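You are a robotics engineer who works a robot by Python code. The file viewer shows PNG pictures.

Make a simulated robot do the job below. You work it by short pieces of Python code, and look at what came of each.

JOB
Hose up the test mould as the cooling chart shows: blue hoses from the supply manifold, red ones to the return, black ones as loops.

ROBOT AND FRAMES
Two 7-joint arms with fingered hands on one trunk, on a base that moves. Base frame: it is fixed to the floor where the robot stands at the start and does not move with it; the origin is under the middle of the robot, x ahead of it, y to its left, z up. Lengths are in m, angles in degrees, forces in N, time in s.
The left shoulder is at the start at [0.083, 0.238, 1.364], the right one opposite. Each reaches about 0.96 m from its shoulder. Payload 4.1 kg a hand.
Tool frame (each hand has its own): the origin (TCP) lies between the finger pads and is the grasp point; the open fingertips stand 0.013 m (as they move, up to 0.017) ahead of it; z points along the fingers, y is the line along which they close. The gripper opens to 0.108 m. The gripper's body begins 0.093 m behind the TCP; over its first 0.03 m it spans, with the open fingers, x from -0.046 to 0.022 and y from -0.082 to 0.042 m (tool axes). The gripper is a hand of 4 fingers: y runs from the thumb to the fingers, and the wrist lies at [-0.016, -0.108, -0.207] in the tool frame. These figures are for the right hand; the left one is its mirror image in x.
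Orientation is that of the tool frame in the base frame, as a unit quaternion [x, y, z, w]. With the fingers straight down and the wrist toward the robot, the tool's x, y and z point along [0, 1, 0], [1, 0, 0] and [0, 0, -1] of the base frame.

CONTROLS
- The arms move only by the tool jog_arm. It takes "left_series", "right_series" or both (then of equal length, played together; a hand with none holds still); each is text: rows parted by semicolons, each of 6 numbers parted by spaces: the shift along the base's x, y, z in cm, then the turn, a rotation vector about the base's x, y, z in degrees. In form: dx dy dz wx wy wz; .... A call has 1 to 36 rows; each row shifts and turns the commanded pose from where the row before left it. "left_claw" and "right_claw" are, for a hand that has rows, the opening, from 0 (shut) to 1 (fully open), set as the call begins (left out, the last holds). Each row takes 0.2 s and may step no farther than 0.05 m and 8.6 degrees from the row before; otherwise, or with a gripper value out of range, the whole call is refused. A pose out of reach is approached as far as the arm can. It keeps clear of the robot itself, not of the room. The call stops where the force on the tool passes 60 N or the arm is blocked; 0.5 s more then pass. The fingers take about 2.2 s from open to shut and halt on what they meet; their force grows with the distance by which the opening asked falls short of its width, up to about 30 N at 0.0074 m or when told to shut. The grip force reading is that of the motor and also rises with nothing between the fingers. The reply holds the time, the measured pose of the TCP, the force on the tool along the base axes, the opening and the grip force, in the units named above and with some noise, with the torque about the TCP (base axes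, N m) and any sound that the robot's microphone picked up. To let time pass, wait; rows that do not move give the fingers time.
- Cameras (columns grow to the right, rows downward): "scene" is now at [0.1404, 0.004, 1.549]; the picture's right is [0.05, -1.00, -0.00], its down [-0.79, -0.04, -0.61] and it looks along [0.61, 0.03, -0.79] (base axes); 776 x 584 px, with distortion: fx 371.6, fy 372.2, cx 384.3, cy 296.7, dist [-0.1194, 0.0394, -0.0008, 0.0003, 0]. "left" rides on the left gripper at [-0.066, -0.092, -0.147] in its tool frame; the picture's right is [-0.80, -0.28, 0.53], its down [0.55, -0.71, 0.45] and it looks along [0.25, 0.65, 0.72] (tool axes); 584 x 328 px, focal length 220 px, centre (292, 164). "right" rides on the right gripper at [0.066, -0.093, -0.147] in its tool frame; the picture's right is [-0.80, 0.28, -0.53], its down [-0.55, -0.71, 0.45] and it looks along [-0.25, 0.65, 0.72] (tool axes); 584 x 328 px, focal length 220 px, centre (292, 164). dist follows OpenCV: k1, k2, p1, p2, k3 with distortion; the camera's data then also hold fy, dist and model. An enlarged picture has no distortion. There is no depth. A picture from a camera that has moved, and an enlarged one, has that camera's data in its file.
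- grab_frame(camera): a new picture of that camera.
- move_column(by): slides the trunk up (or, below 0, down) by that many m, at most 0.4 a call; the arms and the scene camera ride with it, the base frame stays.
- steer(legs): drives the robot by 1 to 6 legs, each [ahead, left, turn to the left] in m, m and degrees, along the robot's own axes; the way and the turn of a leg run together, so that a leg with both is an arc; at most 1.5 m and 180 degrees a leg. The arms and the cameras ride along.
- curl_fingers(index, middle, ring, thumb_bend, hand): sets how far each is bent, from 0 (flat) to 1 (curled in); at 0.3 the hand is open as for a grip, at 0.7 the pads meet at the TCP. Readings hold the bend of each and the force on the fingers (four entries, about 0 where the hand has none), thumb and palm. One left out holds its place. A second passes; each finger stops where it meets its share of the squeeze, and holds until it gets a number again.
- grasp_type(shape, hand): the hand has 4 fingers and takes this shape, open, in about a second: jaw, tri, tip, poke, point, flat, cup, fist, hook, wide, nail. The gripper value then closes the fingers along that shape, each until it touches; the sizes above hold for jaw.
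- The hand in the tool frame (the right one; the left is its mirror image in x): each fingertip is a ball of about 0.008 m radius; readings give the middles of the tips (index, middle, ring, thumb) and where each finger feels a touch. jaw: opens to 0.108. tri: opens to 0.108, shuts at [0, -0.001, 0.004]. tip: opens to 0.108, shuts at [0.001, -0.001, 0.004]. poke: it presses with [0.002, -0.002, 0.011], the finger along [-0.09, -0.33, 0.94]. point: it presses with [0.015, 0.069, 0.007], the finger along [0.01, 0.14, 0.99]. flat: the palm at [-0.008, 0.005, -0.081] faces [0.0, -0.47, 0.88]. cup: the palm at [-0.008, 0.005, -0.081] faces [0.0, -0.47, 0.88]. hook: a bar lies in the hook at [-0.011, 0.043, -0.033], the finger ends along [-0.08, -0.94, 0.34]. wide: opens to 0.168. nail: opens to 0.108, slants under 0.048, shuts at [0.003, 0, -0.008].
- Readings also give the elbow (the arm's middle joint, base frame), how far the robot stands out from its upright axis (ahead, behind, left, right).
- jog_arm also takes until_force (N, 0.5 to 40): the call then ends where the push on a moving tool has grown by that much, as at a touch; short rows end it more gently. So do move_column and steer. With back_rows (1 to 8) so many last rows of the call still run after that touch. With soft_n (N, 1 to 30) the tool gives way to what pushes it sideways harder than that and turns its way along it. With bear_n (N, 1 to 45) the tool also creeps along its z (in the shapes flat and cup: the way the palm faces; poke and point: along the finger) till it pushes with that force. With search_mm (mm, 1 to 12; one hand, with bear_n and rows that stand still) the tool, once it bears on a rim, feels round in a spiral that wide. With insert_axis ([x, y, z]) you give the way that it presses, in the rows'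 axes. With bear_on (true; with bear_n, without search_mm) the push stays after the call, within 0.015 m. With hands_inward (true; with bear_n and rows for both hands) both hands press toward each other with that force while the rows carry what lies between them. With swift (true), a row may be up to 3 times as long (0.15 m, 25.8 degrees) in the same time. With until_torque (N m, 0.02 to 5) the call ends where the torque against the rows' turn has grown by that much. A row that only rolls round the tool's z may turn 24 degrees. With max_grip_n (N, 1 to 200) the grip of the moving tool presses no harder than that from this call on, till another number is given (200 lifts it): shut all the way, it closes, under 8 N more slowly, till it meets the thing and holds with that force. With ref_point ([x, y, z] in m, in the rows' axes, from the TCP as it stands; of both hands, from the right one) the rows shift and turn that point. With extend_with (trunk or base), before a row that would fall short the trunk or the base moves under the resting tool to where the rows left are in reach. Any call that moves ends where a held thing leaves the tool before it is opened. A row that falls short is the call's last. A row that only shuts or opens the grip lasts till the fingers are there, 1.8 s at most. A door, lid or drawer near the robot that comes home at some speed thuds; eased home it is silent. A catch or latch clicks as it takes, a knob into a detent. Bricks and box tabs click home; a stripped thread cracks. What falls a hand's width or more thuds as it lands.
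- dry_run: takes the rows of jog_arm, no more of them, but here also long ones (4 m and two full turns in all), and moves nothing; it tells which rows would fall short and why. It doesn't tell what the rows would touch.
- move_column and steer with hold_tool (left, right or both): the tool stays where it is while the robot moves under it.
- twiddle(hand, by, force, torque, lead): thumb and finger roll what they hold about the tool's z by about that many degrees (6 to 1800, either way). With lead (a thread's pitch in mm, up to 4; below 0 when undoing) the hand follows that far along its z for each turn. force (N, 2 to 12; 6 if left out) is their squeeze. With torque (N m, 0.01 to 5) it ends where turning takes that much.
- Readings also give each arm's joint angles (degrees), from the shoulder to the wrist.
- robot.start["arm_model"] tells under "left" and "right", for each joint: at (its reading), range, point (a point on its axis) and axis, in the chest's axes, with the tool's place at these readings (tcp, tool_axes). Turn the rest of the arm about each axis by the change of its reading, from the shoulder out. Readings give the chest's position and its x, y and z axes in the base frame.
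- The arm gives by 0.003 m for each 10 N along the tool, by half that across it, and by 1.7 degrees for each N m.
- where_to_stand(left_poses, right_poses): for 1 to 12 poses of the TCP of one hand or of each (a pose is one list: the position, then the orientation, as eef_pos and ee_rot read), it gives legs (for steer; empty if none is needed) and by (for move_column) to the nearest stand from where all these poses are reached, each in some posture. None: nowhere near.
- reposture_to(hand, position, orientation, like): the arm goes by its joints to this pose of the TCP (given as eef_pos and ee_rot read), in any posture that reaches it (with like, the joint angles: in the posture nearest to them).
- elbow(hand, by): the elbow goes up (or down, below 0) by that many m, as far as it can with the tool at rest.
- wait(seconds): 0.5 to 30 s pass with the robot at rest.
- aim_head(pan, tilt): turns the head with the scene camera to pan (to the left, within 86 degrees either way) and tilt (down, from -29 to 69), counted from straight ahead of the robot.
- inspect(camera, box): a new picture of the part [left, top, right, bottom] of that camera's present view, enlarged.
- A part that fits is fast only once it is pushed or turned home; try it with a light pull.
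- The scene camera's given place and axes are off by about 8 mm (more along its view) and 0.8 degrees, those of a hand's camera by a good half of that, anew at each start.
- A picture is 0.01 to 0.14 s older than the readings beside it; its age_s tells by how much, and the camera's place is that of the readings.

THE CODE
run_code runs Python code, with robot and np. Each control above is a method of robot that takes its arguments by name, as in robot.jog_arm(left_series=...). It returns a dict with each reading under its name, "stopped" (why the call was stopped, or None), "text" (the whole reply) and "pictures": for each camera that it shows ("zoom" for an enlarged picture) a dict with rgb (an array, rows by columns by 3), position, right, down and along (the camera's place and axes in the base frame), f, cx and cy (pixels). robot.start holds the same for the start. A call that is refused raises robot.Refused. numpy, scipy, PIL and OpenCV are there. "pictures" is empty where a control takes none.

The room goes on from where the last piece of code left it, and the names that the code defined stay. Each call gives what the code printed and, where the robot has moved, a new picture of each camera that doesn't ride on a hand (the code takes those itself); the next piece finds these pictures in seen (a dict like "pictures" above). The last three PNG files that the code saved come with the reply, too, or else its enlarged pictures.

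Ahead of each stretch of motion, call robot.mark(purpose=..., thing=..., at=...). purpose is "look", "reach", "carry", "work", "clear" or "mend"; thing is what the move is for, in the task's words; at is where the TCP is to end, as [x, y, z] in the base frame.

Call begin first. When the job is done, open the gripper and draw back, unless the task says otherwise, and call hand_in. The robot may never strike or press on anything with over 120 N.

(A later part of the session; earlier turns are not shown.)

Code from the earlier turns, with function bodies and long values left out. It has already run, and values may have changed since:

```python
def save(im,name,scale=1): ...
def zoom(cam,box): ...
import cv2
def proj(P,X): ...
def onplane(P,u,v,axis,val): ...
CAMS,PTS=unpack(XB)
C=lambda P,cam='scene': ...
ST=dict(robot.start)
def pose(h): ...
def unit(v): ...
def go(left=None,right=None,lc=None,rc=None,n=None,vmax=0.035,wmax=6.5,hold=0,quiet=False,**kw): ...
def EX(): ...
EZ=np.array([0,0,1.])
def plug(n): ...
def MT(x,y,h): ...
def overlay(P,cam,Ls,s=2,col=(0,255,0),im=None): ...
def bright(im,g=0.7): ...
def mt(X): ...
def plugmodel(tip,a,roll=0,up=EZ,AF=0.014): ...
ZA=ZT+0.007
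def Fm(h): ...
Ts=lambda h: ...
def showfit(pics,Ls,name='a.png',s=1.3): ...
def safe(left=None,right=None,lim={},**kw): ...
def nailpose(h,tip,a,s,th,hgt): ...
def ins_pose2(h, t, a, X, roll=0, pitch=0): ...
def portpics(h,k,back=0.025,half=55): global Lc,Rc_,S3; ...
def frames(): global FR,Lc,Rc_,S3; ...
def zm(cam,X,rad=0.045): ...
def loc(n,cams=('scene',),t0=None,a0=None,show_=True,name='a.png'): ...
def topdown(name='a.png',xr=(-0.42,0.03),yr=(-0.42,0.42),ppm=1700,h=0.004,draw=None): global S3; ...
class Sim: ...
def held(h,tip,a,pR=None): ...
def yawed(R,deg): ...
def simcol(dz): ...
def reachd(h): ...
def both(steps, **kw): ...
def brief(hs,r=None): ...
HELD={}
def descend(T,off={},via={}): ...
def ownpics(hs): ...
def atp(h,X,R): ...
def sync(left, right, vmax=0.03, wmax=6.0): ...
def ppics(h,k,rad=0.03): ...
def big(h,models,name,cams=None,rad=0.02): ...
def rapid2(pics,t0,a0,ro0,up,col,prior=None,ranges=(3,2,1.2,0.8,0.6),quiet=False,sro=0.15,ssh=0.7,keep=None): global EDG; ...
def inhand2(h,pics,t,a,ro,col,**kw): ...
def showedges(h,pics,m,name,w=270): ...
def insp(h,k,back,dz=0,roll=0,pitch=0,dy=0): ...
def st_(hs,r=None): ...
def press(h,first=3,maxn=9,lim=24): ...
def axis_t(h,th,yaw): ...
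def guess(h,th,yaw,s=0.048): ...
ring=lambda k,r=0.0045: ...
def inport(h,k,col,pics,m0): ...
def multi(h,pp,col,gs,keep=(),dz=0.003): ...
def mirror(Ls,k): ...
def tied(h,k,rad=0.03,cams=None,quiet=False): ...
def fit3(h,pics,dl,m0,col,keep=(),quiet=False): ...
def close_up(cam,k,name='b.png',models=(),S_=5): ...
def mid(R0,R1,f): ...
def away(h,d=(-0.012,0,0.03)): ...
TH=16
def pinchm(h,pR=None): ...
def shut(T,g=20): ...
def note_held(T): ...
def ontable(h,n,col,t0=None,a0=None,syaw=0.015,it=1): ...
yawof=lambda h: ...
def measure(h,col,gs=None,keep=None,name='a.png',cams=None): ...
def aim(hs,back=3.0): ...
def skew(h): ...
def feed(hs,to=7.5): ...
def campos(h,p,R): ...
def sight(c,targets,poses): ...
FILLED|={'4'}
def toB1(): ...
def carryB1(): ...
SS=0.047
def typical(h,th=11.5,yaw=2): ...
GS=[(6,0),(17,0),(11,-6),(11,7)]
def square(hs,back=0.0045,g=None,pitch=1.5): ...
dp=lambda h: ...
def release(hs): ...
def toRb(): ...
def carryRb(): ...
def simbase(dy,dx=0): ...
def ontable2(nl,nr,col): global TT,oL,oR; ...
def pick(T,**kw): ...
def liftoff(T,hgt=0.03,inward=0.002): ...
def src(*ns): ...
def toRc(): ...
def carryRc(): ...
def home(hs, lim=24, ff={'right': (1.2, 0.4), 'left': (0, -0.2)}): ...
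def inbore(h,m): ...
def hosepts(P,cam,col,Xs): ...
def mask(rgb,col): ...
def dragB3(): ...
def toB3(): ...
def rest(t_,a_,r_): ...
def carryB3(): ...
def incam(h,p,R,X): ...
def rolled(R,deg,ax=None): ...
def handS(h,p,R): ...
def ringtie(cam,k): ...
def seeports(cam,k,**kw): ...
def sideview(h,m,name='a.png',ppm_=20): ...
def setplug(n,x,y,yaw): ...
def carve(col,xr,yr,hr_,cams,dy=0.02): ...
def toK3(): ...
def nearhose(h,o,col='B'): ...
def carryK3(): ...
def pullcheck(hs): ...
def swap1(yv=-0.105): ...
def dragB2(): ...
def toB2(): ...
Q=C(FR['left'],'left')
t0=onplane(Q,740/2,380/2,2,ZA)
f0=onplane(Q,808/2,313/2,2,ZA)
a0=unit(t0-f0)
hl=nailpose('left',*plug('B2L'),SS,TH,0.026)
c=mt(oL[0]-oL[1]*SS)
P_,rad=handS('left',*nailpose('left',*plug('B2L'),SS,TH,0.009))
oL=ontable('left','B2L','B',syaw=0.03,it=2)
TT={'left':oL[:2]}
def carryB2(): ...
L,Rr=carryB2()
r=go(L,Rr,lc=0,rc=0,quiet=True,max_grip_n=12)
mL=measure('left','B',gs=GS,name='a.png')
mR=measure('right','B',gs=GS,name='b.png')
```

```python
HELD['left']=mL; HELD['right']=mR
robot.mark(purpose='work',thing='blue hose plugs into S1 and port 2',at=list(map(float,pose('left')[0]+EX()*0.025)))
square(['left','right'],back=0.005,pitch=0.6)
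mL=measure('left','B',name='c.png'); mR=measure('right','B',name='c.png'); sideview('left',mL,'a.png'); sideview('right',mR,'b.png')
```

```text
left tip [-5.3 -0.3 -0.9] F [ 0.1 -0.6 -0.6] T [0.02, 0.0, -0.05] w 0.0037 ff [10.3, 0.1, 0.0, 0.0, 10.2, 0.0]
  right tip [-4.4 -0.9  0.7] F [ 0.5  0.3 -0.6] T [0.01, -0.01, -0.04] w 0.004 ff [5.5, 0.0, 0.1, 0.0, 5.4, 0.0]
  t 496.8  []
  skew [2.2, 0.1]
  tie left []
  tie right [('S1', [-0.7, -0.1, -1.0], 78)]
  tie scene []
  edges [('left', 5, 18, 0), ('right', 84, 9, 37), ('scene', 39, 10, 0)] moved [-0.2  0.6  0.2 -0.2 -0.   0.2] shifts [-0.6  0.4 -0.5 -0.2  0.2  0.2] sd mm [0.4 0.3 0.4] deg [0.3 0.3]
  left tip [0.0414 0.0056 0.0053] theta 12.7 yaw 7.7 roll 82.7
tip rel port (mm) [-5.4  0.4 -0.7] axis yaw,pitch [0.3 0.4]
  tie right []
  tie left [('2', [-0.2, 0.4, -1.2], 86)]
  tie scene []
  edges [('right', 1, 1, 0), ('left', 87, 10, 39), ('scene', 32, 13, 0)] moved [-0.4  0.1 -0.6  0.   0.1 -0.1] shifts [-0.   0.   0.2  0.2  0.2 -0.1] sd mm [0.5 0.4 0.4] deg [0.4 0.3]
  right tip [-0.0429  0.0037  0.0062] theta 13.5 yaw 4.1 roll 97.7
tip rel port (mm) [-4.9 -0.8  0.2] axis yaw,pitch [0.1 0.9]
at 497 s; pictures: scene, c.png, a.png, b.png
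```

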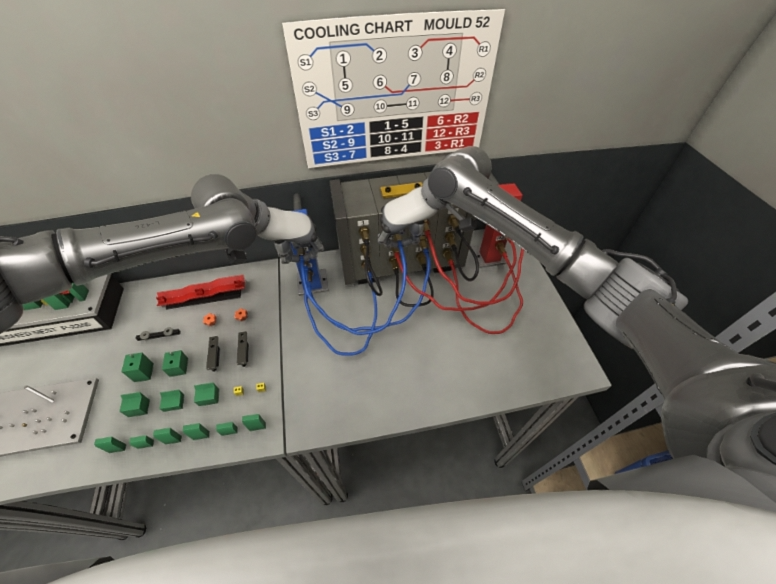

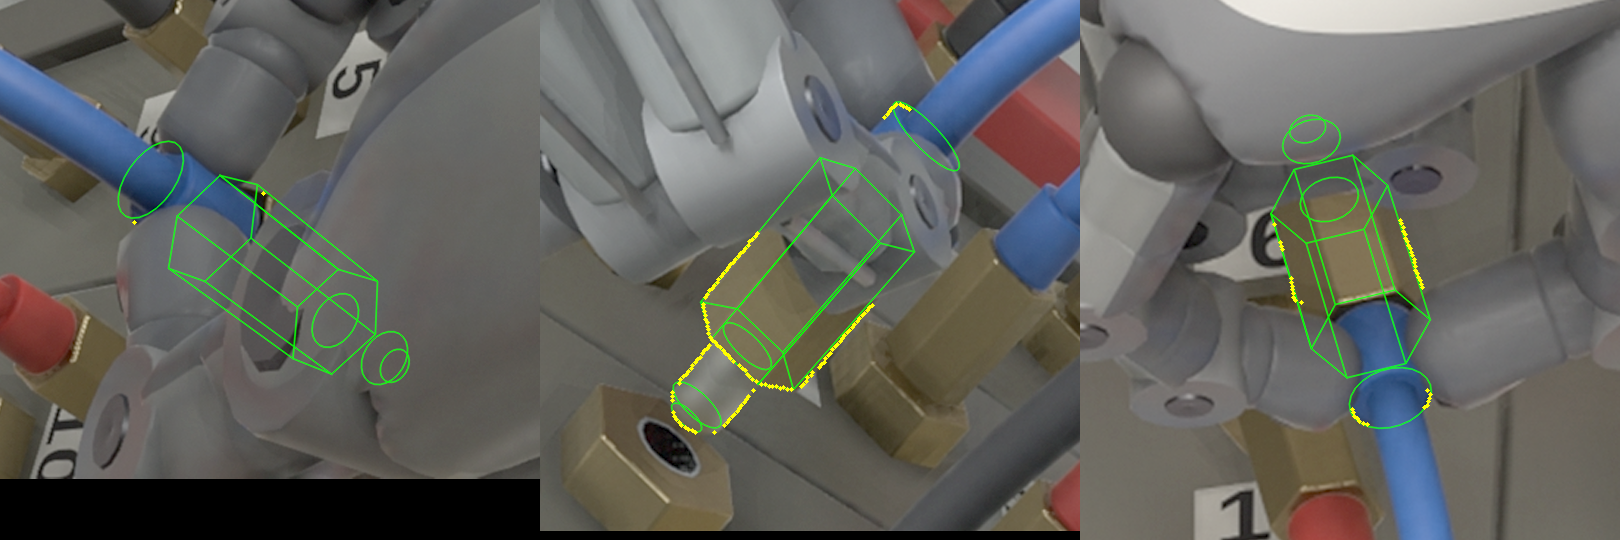

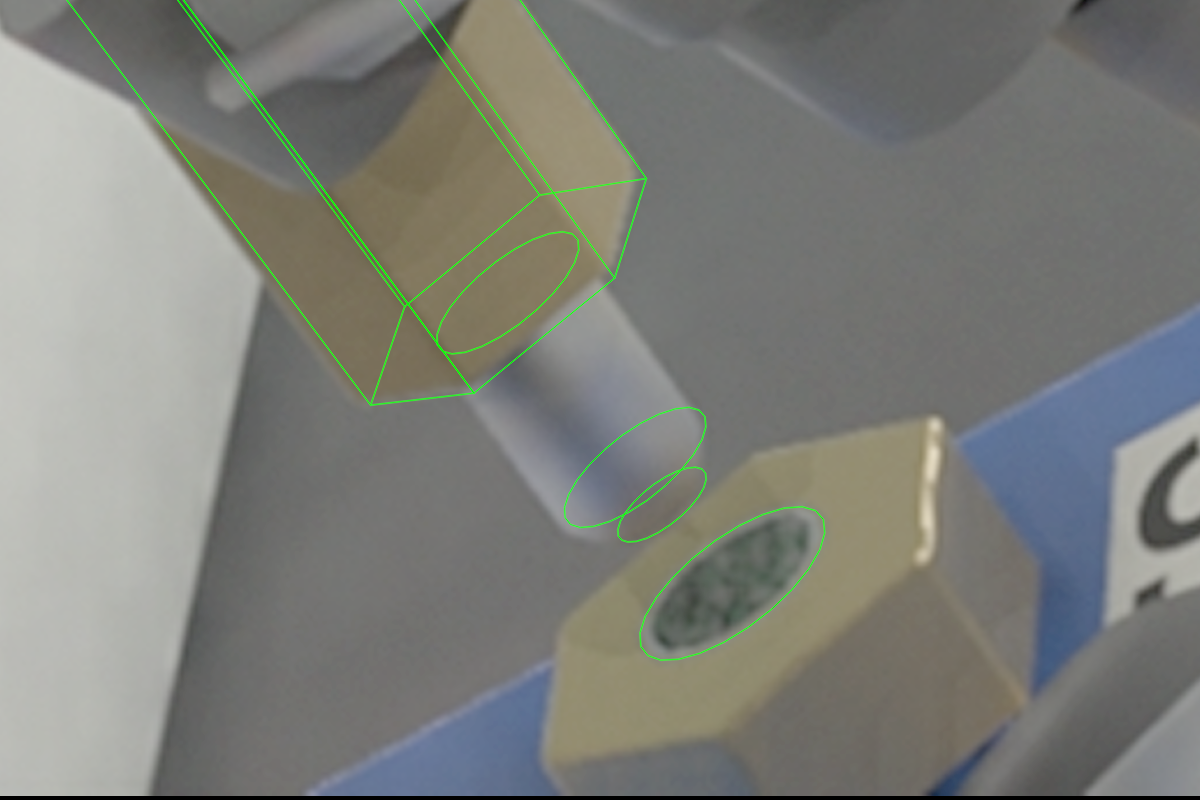

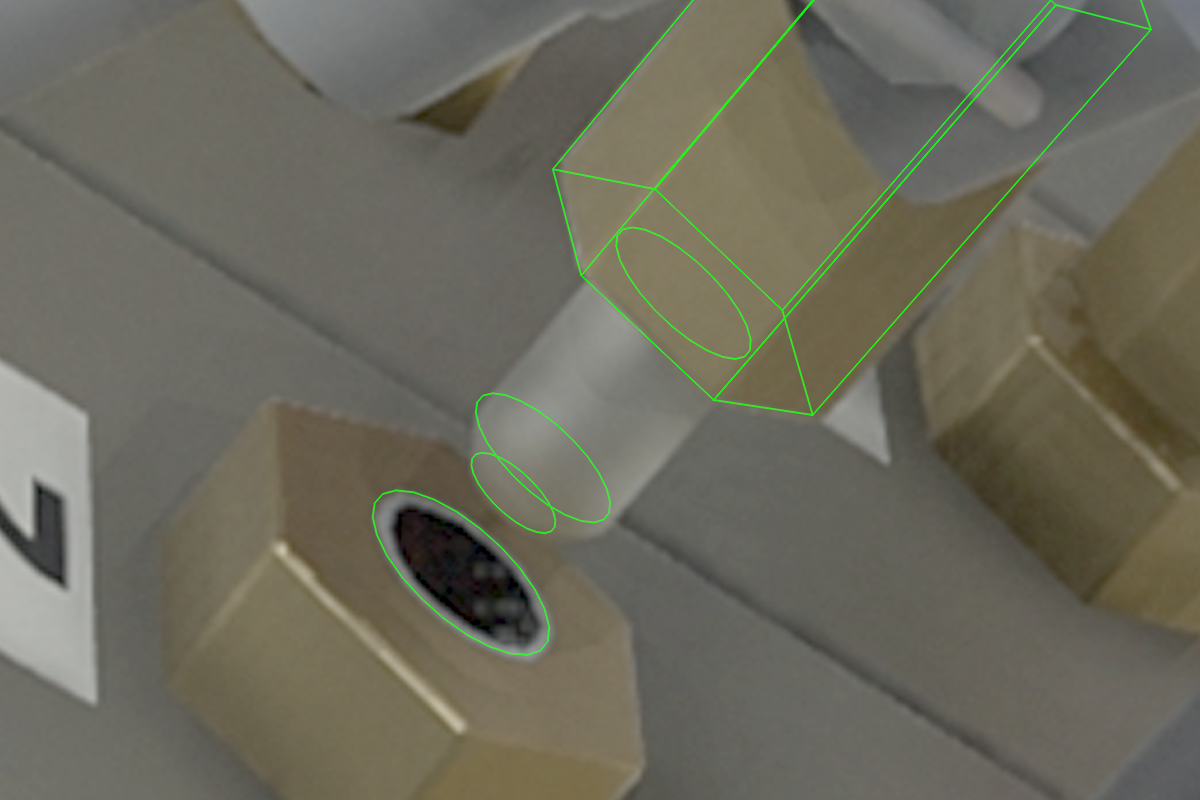

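```python
HELD['left']=mL; HELD['right']=mR; RT=set()
ok=feed(['left','right'],to=6.0); print(ok)
mL=measure('left','B',keep=(),name='c.png'); mR=measure('right','B',keep=(),name='c.png'); close_up('right','S1','a.png'); close_up('left','2','b.png')
```

```text
left tip [ 3.8  0.  -1.4] F [-4.3  0.2 -1.3] T [-0.02, 0.01, 0.02] w 0.0035 ff [9.1, 0.0, 0.0, 0.0, 10.5, 0.0]
  right tip [4.3 0.2 1.5] F [-4.4  0.  -0.8] T [-0.02, -0.03, 0.0] w 0.0041 ff [7.3, 0.1, 0.1, 0.0, 7.5, 0.1]
  t 498.3  []
  skew [np.float64(2.2), np.float64(0.1)]
{'left': np.False_, 'right': np.False_}
  tie left []
  tie right []
  tie scene []
  edges [('left', 2, 17, 0), ('right', 77, 13, 0), ('scene', 25, 18, 0)] moved [ 0.2 -0.4  1.3 -0.4 -0.7  0.3] shifts [-0.2  0.2 -0.4 -0.1  0.2 -0.1] sd mm [0.4 0.3 0.4] deg [0.3 0.3]
  left tip [0.042  0.0056 0.0032] theta 11.5 yaw 7.0 roll 84.2
tip rel port (mm) [3.9 0.1 0.7] axis yaw,pitch [0.8 1.5]
  tie right []
  tie left []
  tie scene []
  edges [('right', 6, 15, 0), ('left', 84, 14, 0), ('scene', 36, 16, 0)] moved [-0.5 -0.8 -0.5  0.  -0.6 -0.1] shifts [ 0.2  0.6  0.2 -0.4 -0.6  0.3] sd mm [0.4 0.3 0.4] deg [0.3 0.3]
  right tip [-0.0421  0.003   0.0072] theta 14.6 yaw 4.1 roll 96.9
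tip rel port (mm) [ 3.7 -0.6  0.3] axis yaw,pitch [ 0.1 -0.1]
at 498 s; pictures: scene, c.png, a.png, b.png
```

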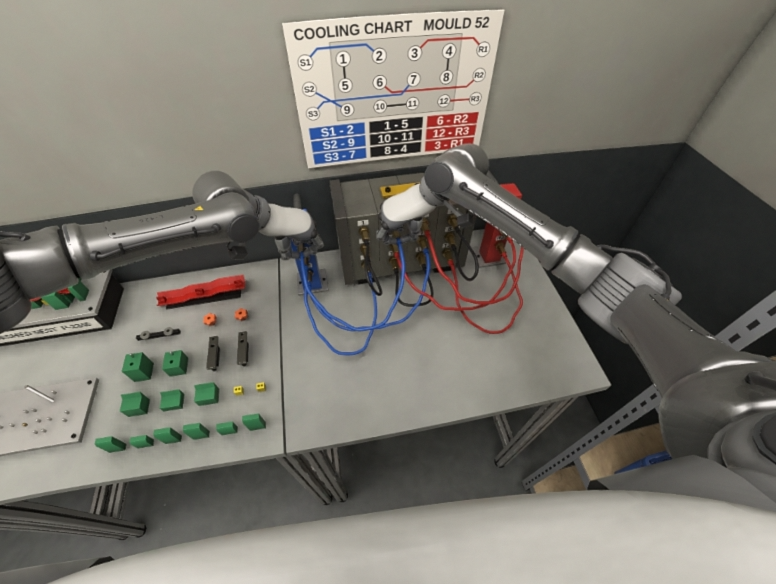

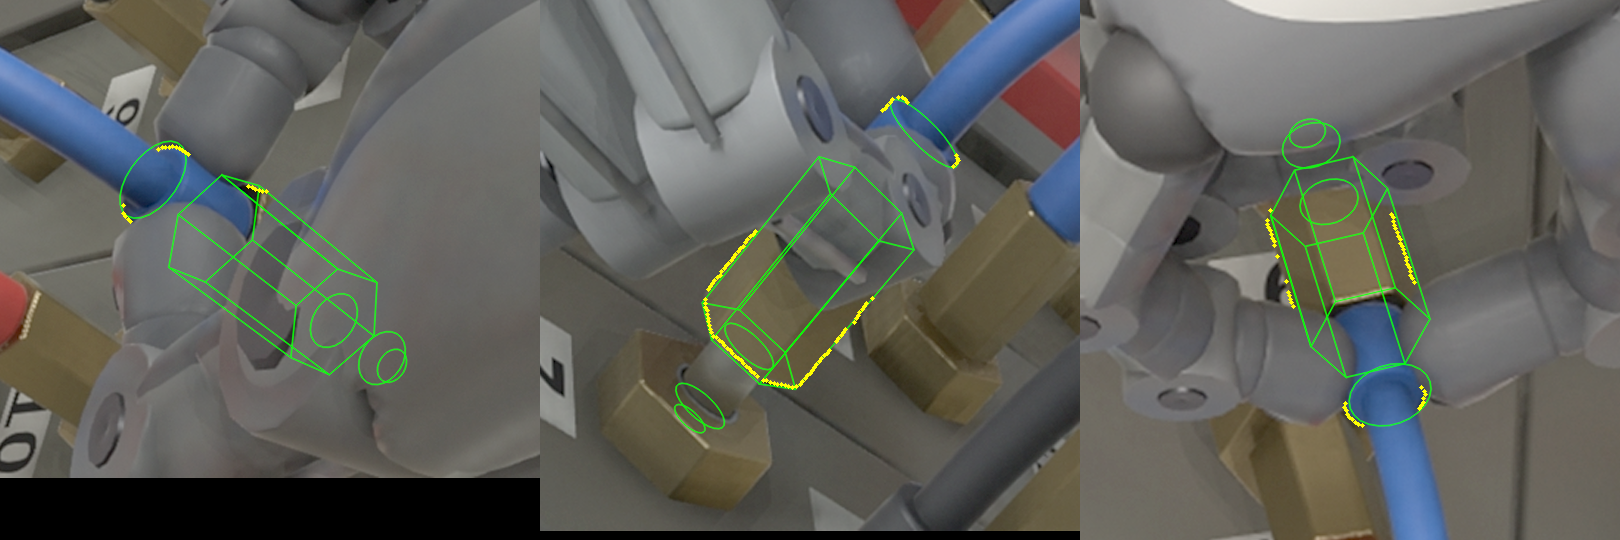

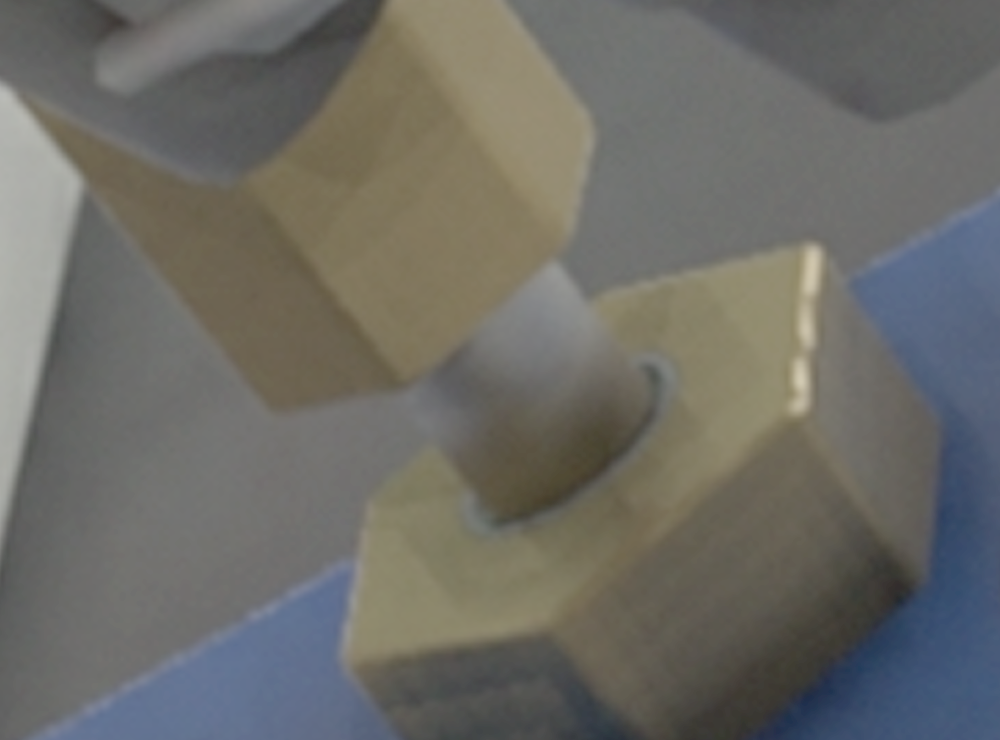

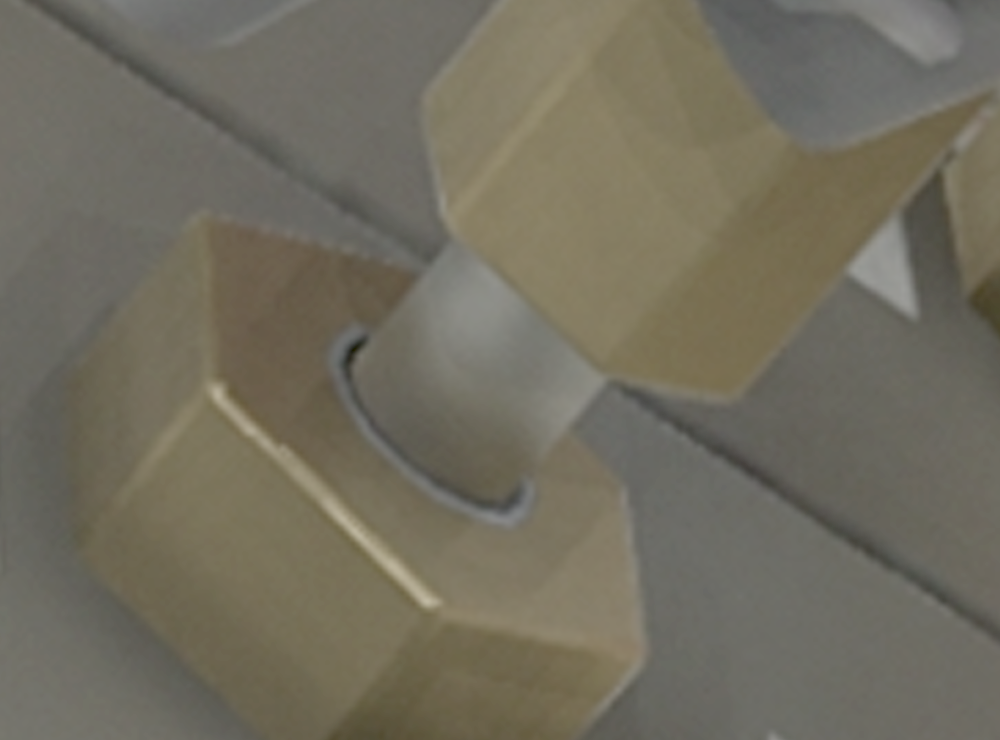

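```python
inbore('left',mL); inbore('right',mR)
n=home(['left','right'],ff={'right':(0.5,0.2),'left':(0,0)}); print('snaps',n)
if n>=2: print(pullcheck(['left','right']))
close_up('right','S1','a.png'); close_up('left','2','b.png')
```

```text
left tail off [ 3.9 -0.6 -1.2]
right tail off [ 3.7 -0.1  0.1]
  left tip [ 8.1 -0.6 -0.9] F [-13.5  -0.9  -0.9] T [0.0, 0.05, -0.02] w 0.002 ff [30.2, 0.1, 0.0, 0.0, 28.8, 0.0]
  right tip [ 9.3  0.5 -1.2] F [-13.8  -1.    0. ] T [0.0, -0.06, -0.08] w 0.0034 ff [26.3, 0.0, 0.0, 0.0, 29.1, 0.0]
  t 500.3  []
  left tip [ 9.9 -0.9 -0.4] F [-16.1  -1.1  -1.8] T [-0.02, 0.01, -0.02] w 0.0021 ff [31.6, 0.1, 0.0, 0.0, 31.6, 0.0]
  right tip [13.3  0.4 -1.2] F [-11.3  -1.5  -1.6] T [0.02, -0.02, -0.06] w 0.0033 ff [26.2, 0.0, 0.0, 0.0, 30.6, 0.0]
  t 501.0  ['heard: snap']
  left tip [12.7 -1.4  0.9] F [-13.7  -1.3  -1.9] T [0.01, 0.05, -0.04] w 0.0021 ff [32.8, 0.0, 0.0, 0.1, 31.4, 0.0]
  right tip [13.8  0.4 -1.2] F [-11.3  -1.5  -0.2] T [0.0, 0.01, -0.06] w 0.0033 ff [26.2, 0.1, 0.1, 0.0, 30.3, 0.0]
  t 501.7  ['heard: snap']
snaps 2
  left tip [12.5 -1.1  1.2] F [-0.2 -2.8 -2.1] T [0.0, 0.08, -0.06] w 0.0019 ff [31.4, 0.0, 0.0, 0.0, 26.6, 0.0]
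  right tip [13.5 -1.  -1.2] F [ 3.3  0.1 -0.5] T [-0.01, 0.02, -0.05] w 0.0028 ff [17.8, 0.0, 0.0, 0.1, 18.1, 0.0]
  t 502.8  []
  left tip [12.7 -0.1  1.8] F [ 3.6 -2.9 -0.7] T [-0.03, 0.05, -0.08] w 0.0017 ff [31.0, 0.0, 0.0, 0.0, 26.1, 0.1]
  right tip [13.3 -0.  -0.3] F [ 7.1 -0.  -1.2] T [0.01, 0.07, -0.03] w 0.0019 ff [25.5, 0.0, 0.0, 0.0, 25.9, 0.0]
  t 503.5  []
  left tip [13.5  1.4  1. ] F [ 9.2 -1.8 -1.4] T [-0.04, 0.08, -0.1] w 0.0012 ff [28.9, 0.1, 0.0, 0.0, 25.5, 0.0]
  right tip [13.3 -0.  -0.3] F [ 7.4  0.9 -0.9] T [0.04, 0.04, -0.02] w 0.0019 ff [25.6, 0.0, 0.0, 0.0, 26.0, 0.0]
  t 504.2  []
{'left': True, 'right': True}
at 504 s; pictures: scene, a.png, b.png
```

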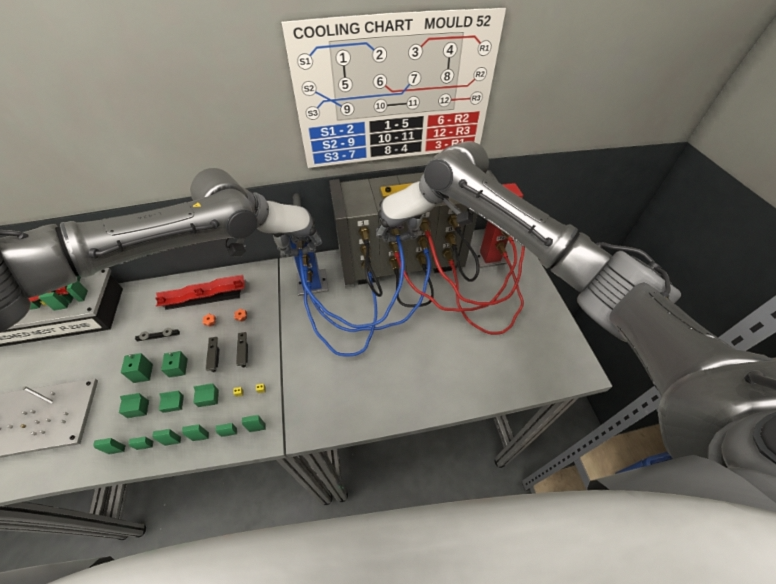

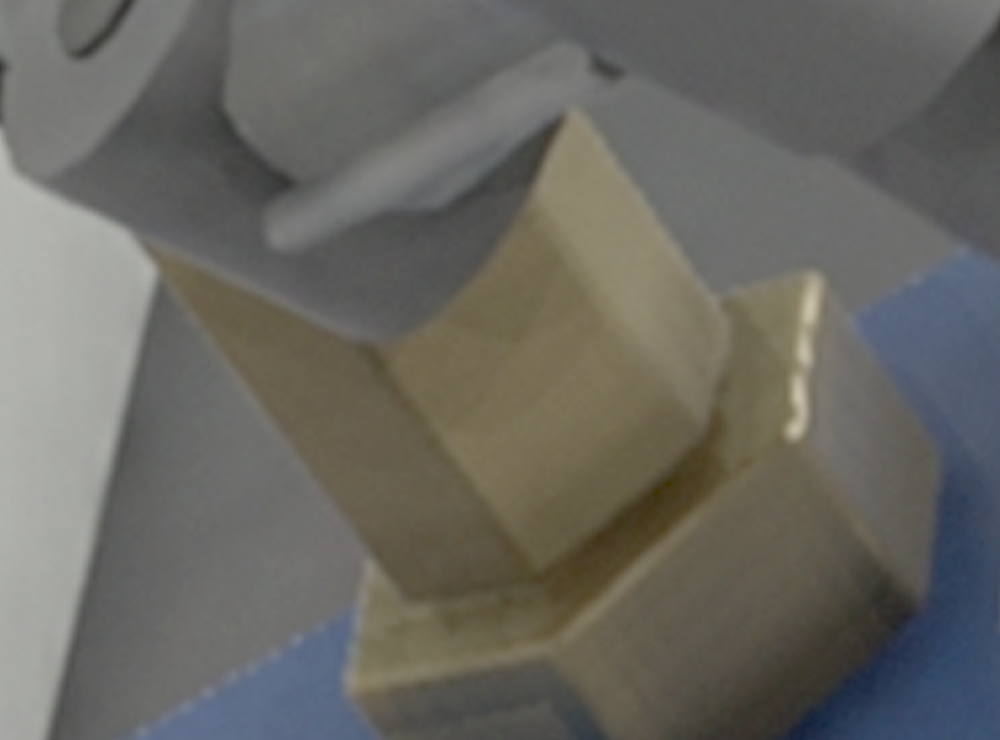

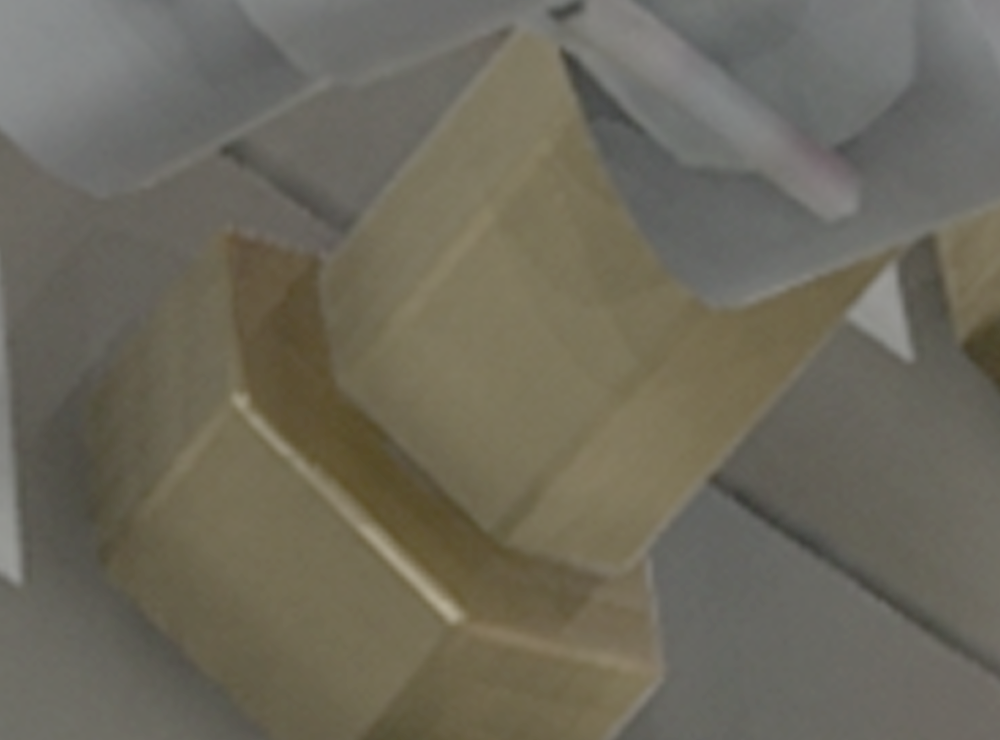

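```python
release(['left','right'])
Rl=pose('left')[1]; Rr_=pose('right')[1]
L1=[away('left',(-0.014,0,0.03)),atp('left',MT(-0.085,0.26,0.255),yawed(Rl,5))]
R1=[away('right',(-0.014,0,0.03)),atp('right',MT(-0.085,0.025,0.255),yawed(Rr_,-5))]
L2=[atp('left',MT(-0.17,0.32,0.265),yawed(Rl,22)),atp('left',MT(-0.235,0.38,0.23),yawed(Rl,40))]
R2=[atp('right',MT(-0.19,-0.07,0.26),yawed(Rr_,-28)),atp('right',MT(-0.29,-0.20,0.215),yawed(Rr_,-58))]
safe(*sync(L1+L2,R1+R2),lim={'mould':-5,'manif':-5})
robot.mark(purpose='clear',thing='hands away from the hosed-up mould',at=list(map(float,L2[-1][0])))
r=go(*sync(L1,R1),lc=0.2,rc=0.2,quiet=True); brief(['left','right'],r)
if not r['stopped']:
    r=go(*sync(L2,R2),lc=0.8,rc=0.8,quiet=True); brief(['left','right'],r)
print(ST['left_elbow'],ST['right_elbow'])
frames()
z=zm('scene',MT(-0.05,0.0,0.12),0.21); save(bright(z['rgb'],0.7),'a.png',2)
save(bright(np.vstack([FR['left']['rgb'],FR['right']['rgb']]),0.7),'b.png',2)
```

```text
left tip [10.2  0.9  1.3] F [0.2 0.1 0.5] T [0.02, 0.01, 0.0] w 0.0226 ff [0.1, 0.1, 0.0, 0.1, 0.1, 0.0]
  right tip [9.4 0.  0.4] F [-0.4  0.2 -0.2] T [0.01, -0.02, -0.03] w 0.0231 ff [0.1, 0.0, 0.0, 0.0, 0.0, 0.0]
  t 506.1  []
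18 rows; near: {'l mould': (47, 0, 5), 'l manif': (1, 0, 8), 'r mould': (9, 0, 8), 'r shelf': (35, 9, 22)} ik err {'left': np.float64(0.1), 'right': np.float64(0.0)} joint margin {'left': (5, np.int64(4)), 'right': (7, np.int64(4))} TCP gap max 0.588
   left end q [ 40.  70. -70. 139.  22. -61.  48.] elbow [0.251 0.814 1.329]
   right end q [ -6.  57. -12. 137.  34. -69.   9.] elbow [ 0.063 -0.309  1.202]
  left pinch [-82.8 260.9 254.6] h i/t 253.8 255.4 F [-0.3  0.4 -0.7] w 0.0225 ff [0.0, 0.0, 0.0, 0.1, 0.0, 0.0]
  right pinch [-81.8  22.3 256.5] h i/t 256.2 256.7 F [ 0.6 -0.5  0.1] w 0.0231 ff [0.0, 0.0, 0.0, 0.0, 0.1, 0.0]
  t 507.9 None []
  left pinch [-232.5  383.8  222.8] h i/t 221.9 223.6 F [-0.4 -0.2 -0.2] w 0.0888 ff [0.0, 0.1, 0.1, 0.1, 0.0, 0.0]
  right pinch [-290.2 -207.5  206. ] h i/t 205.4 206.6 F [0.3 0.4 0.2] w 0.0878 ff [0.1, 0.0, 0.0, 0.1, 0.1, 0.0]
  t 511.0 None []
[0.2467, 0.8171, 1.3214] [0.0534, -0.3004, 1.1886]
at 511 s; pictures: scene, a.png, b.png
```

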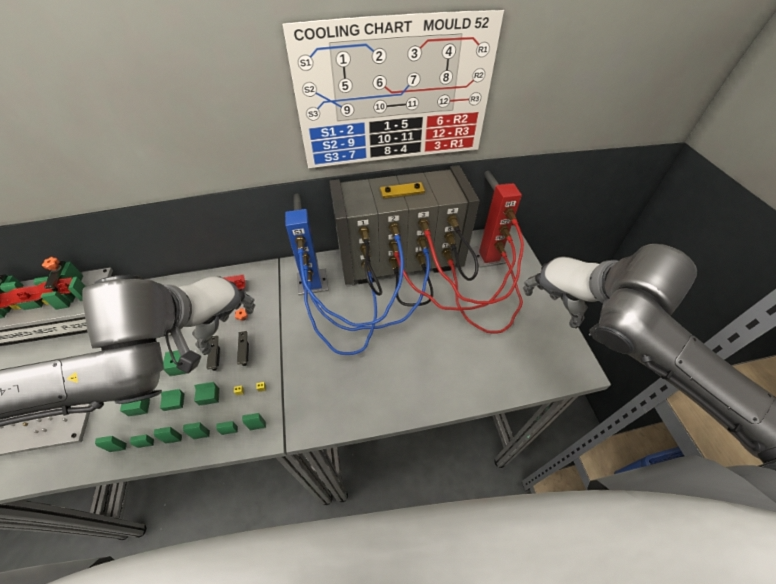

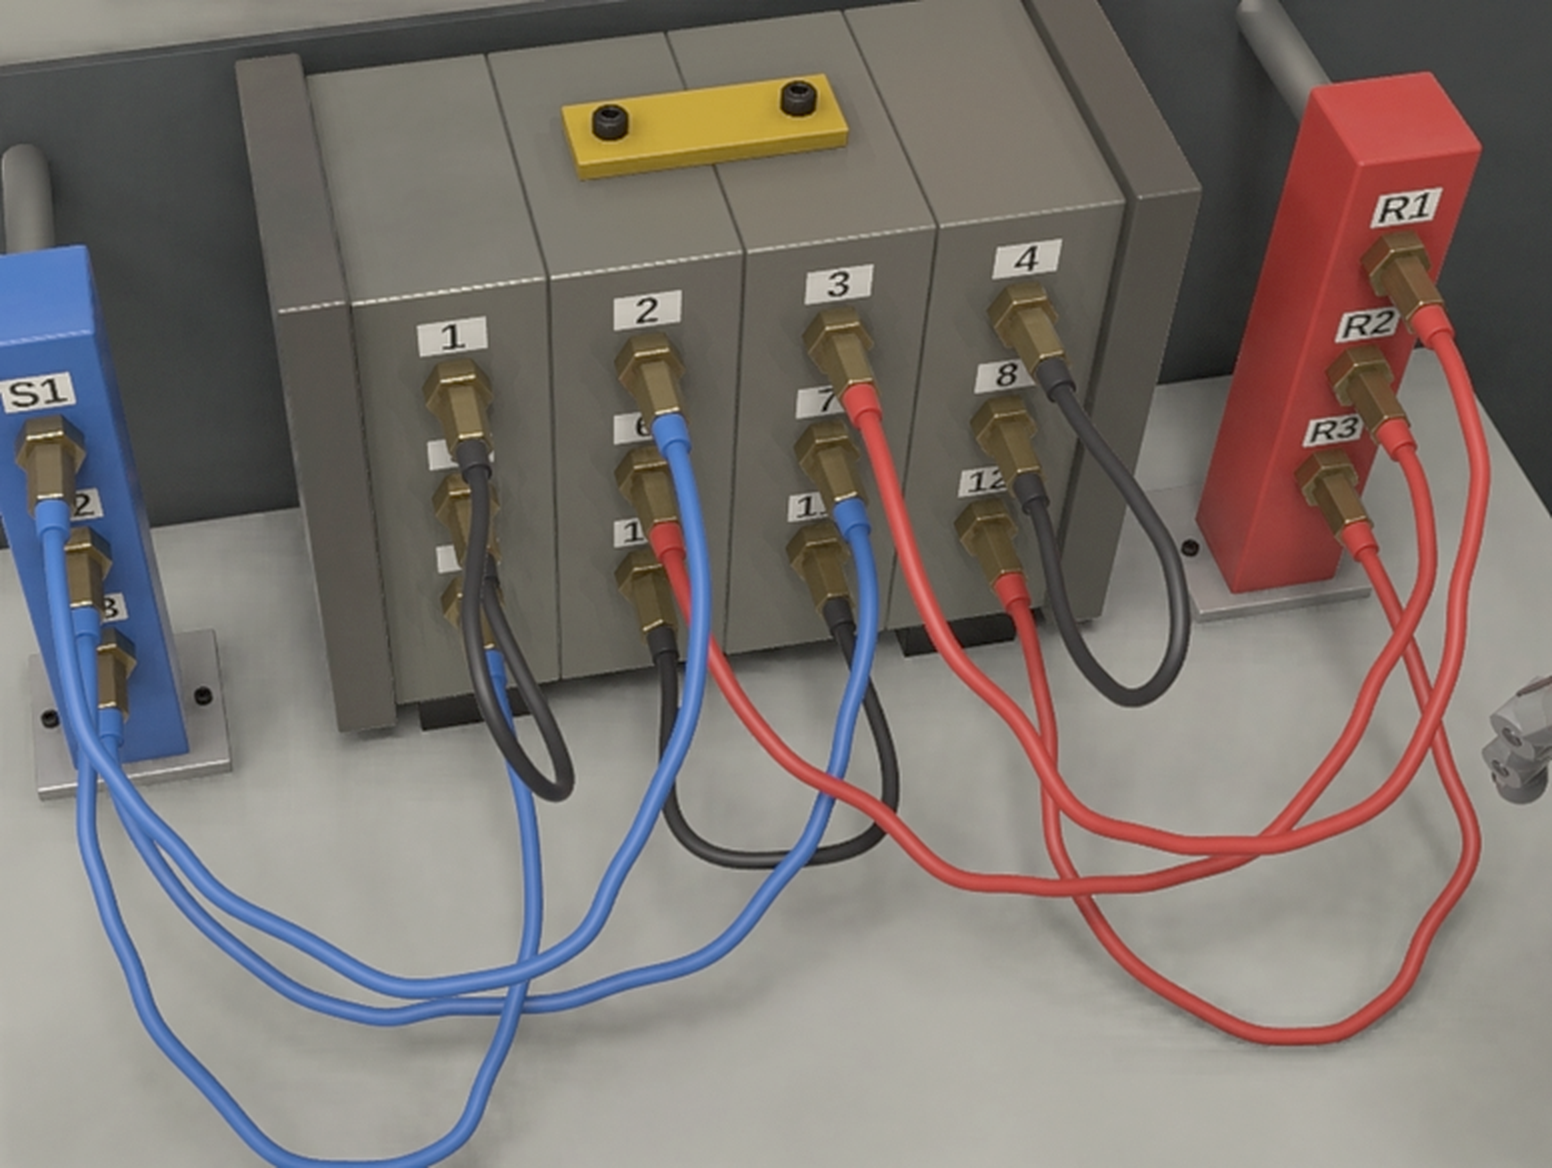

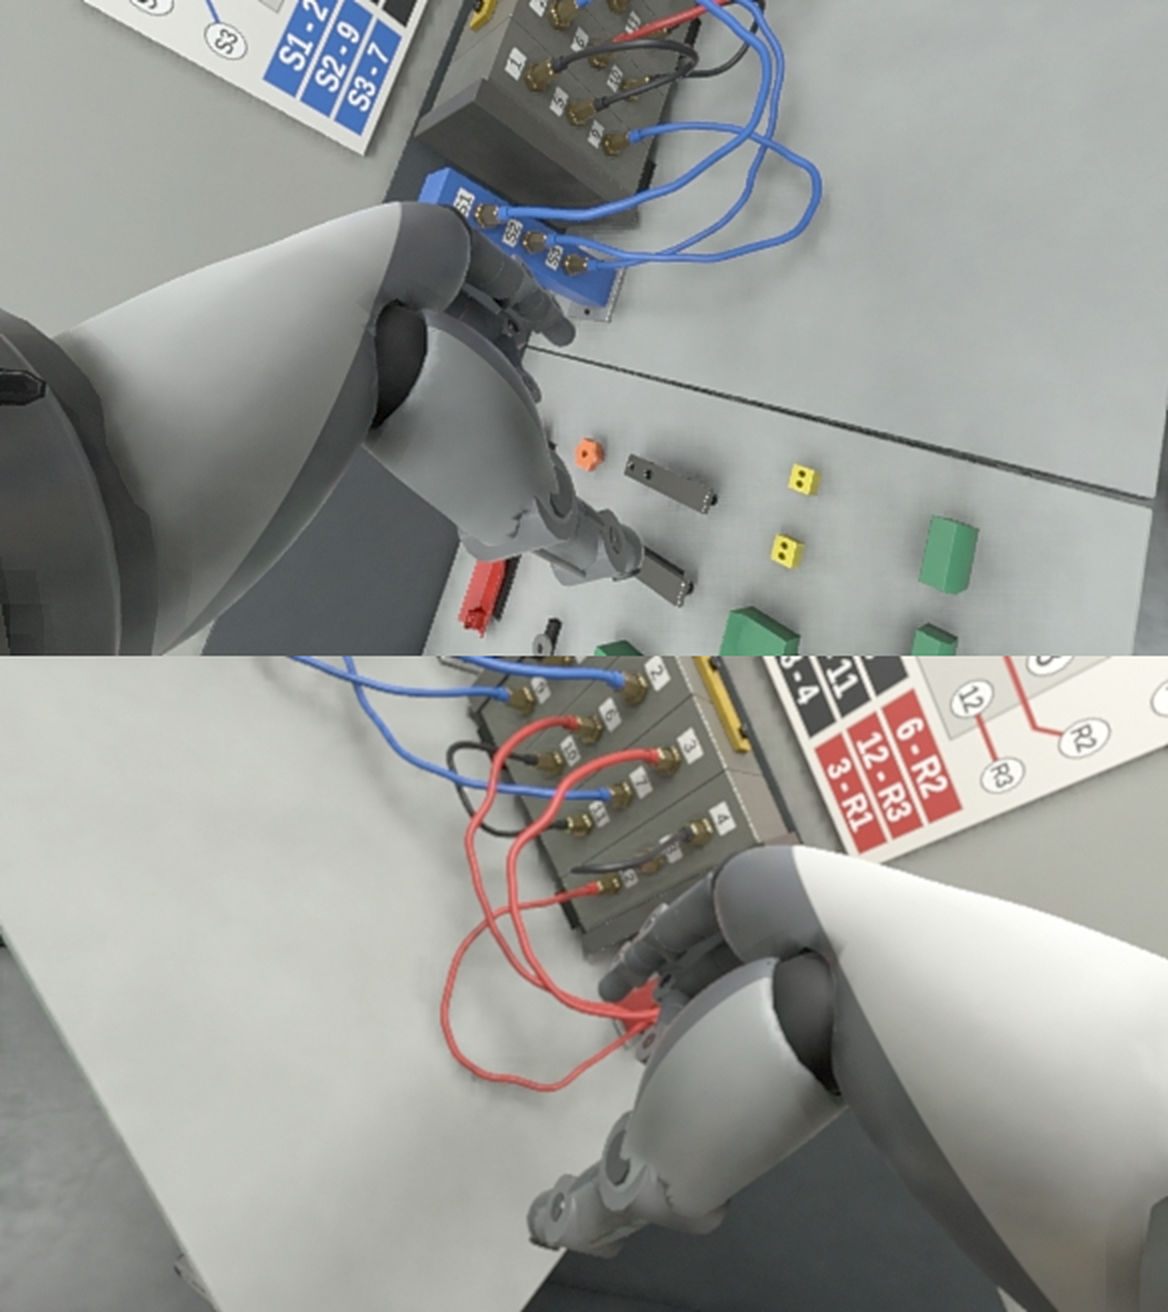

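```python
tiles=[]
order=['S1','1','2','3','4','R1','S2','5','6','7','8','R2','S3','9','10','11','12','R3']
for k in order:
    cam='left' if k in ('S2','S3','5','9') else 'scene'
    X=PTS[k]-EX()*0.015; z=zm(cam,X,0.03); Q=C(z,cam); ppm=Q['f']/((X-Q['position'])@Q['along'])/1000; s=4.2/ppm
    im=cv2.resize(z['rgb'],None,fx=s,fy=s,interpolation=cv2.INTER_CUBIC); u=(proj(Q,X)*s).astype(int); im=np.pad(im,((140,140),(140,140),(0,0)))
    t_=bright(np.ascontiguousarray(im[u[1]:u[1]+280,u[0]:u[0]+280]),0.6).copy(); cv2.putText(t_,k,(5,25),0,0.8,(0,255,0),2); tiles.append(t_)
save(np.vstack([np.hstack(tiles[i:i+6]) for i in (0,6,12)]),'a.png')
z=zoom('scene',[275,0,515,180]); save(z['rgb'],'b.png',1.3)
print(sorted(FILLED),len(FILLED))
```

```text
['1', '10', '11', '12', '2', '3', '4', '5', '6', '7', '8', '9', 'R1', 'R2', 'R3', 'S1', 'S2', 'S3'] 18
at 511 s; pictures: a.png, b.png
```

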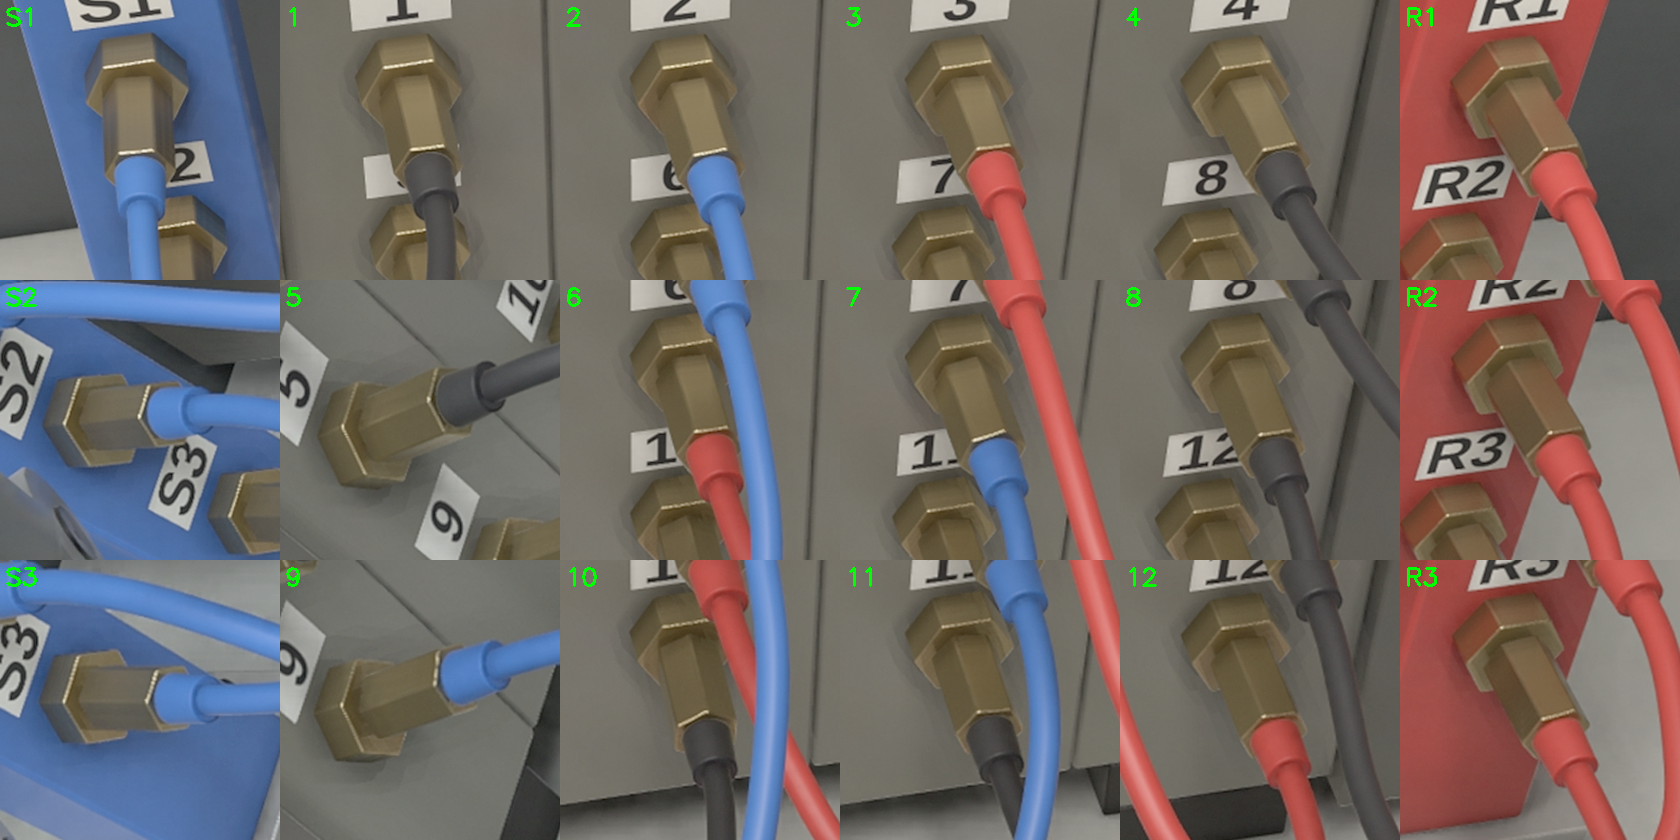

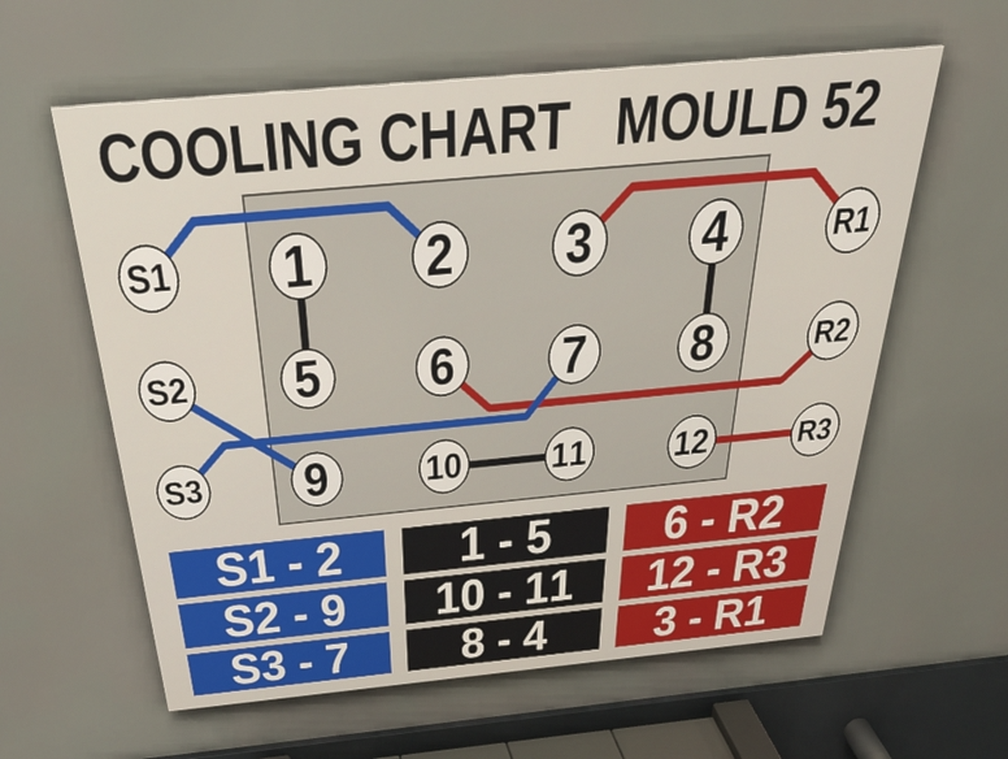

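Request:
hand_in()

```text
Handed in.
```

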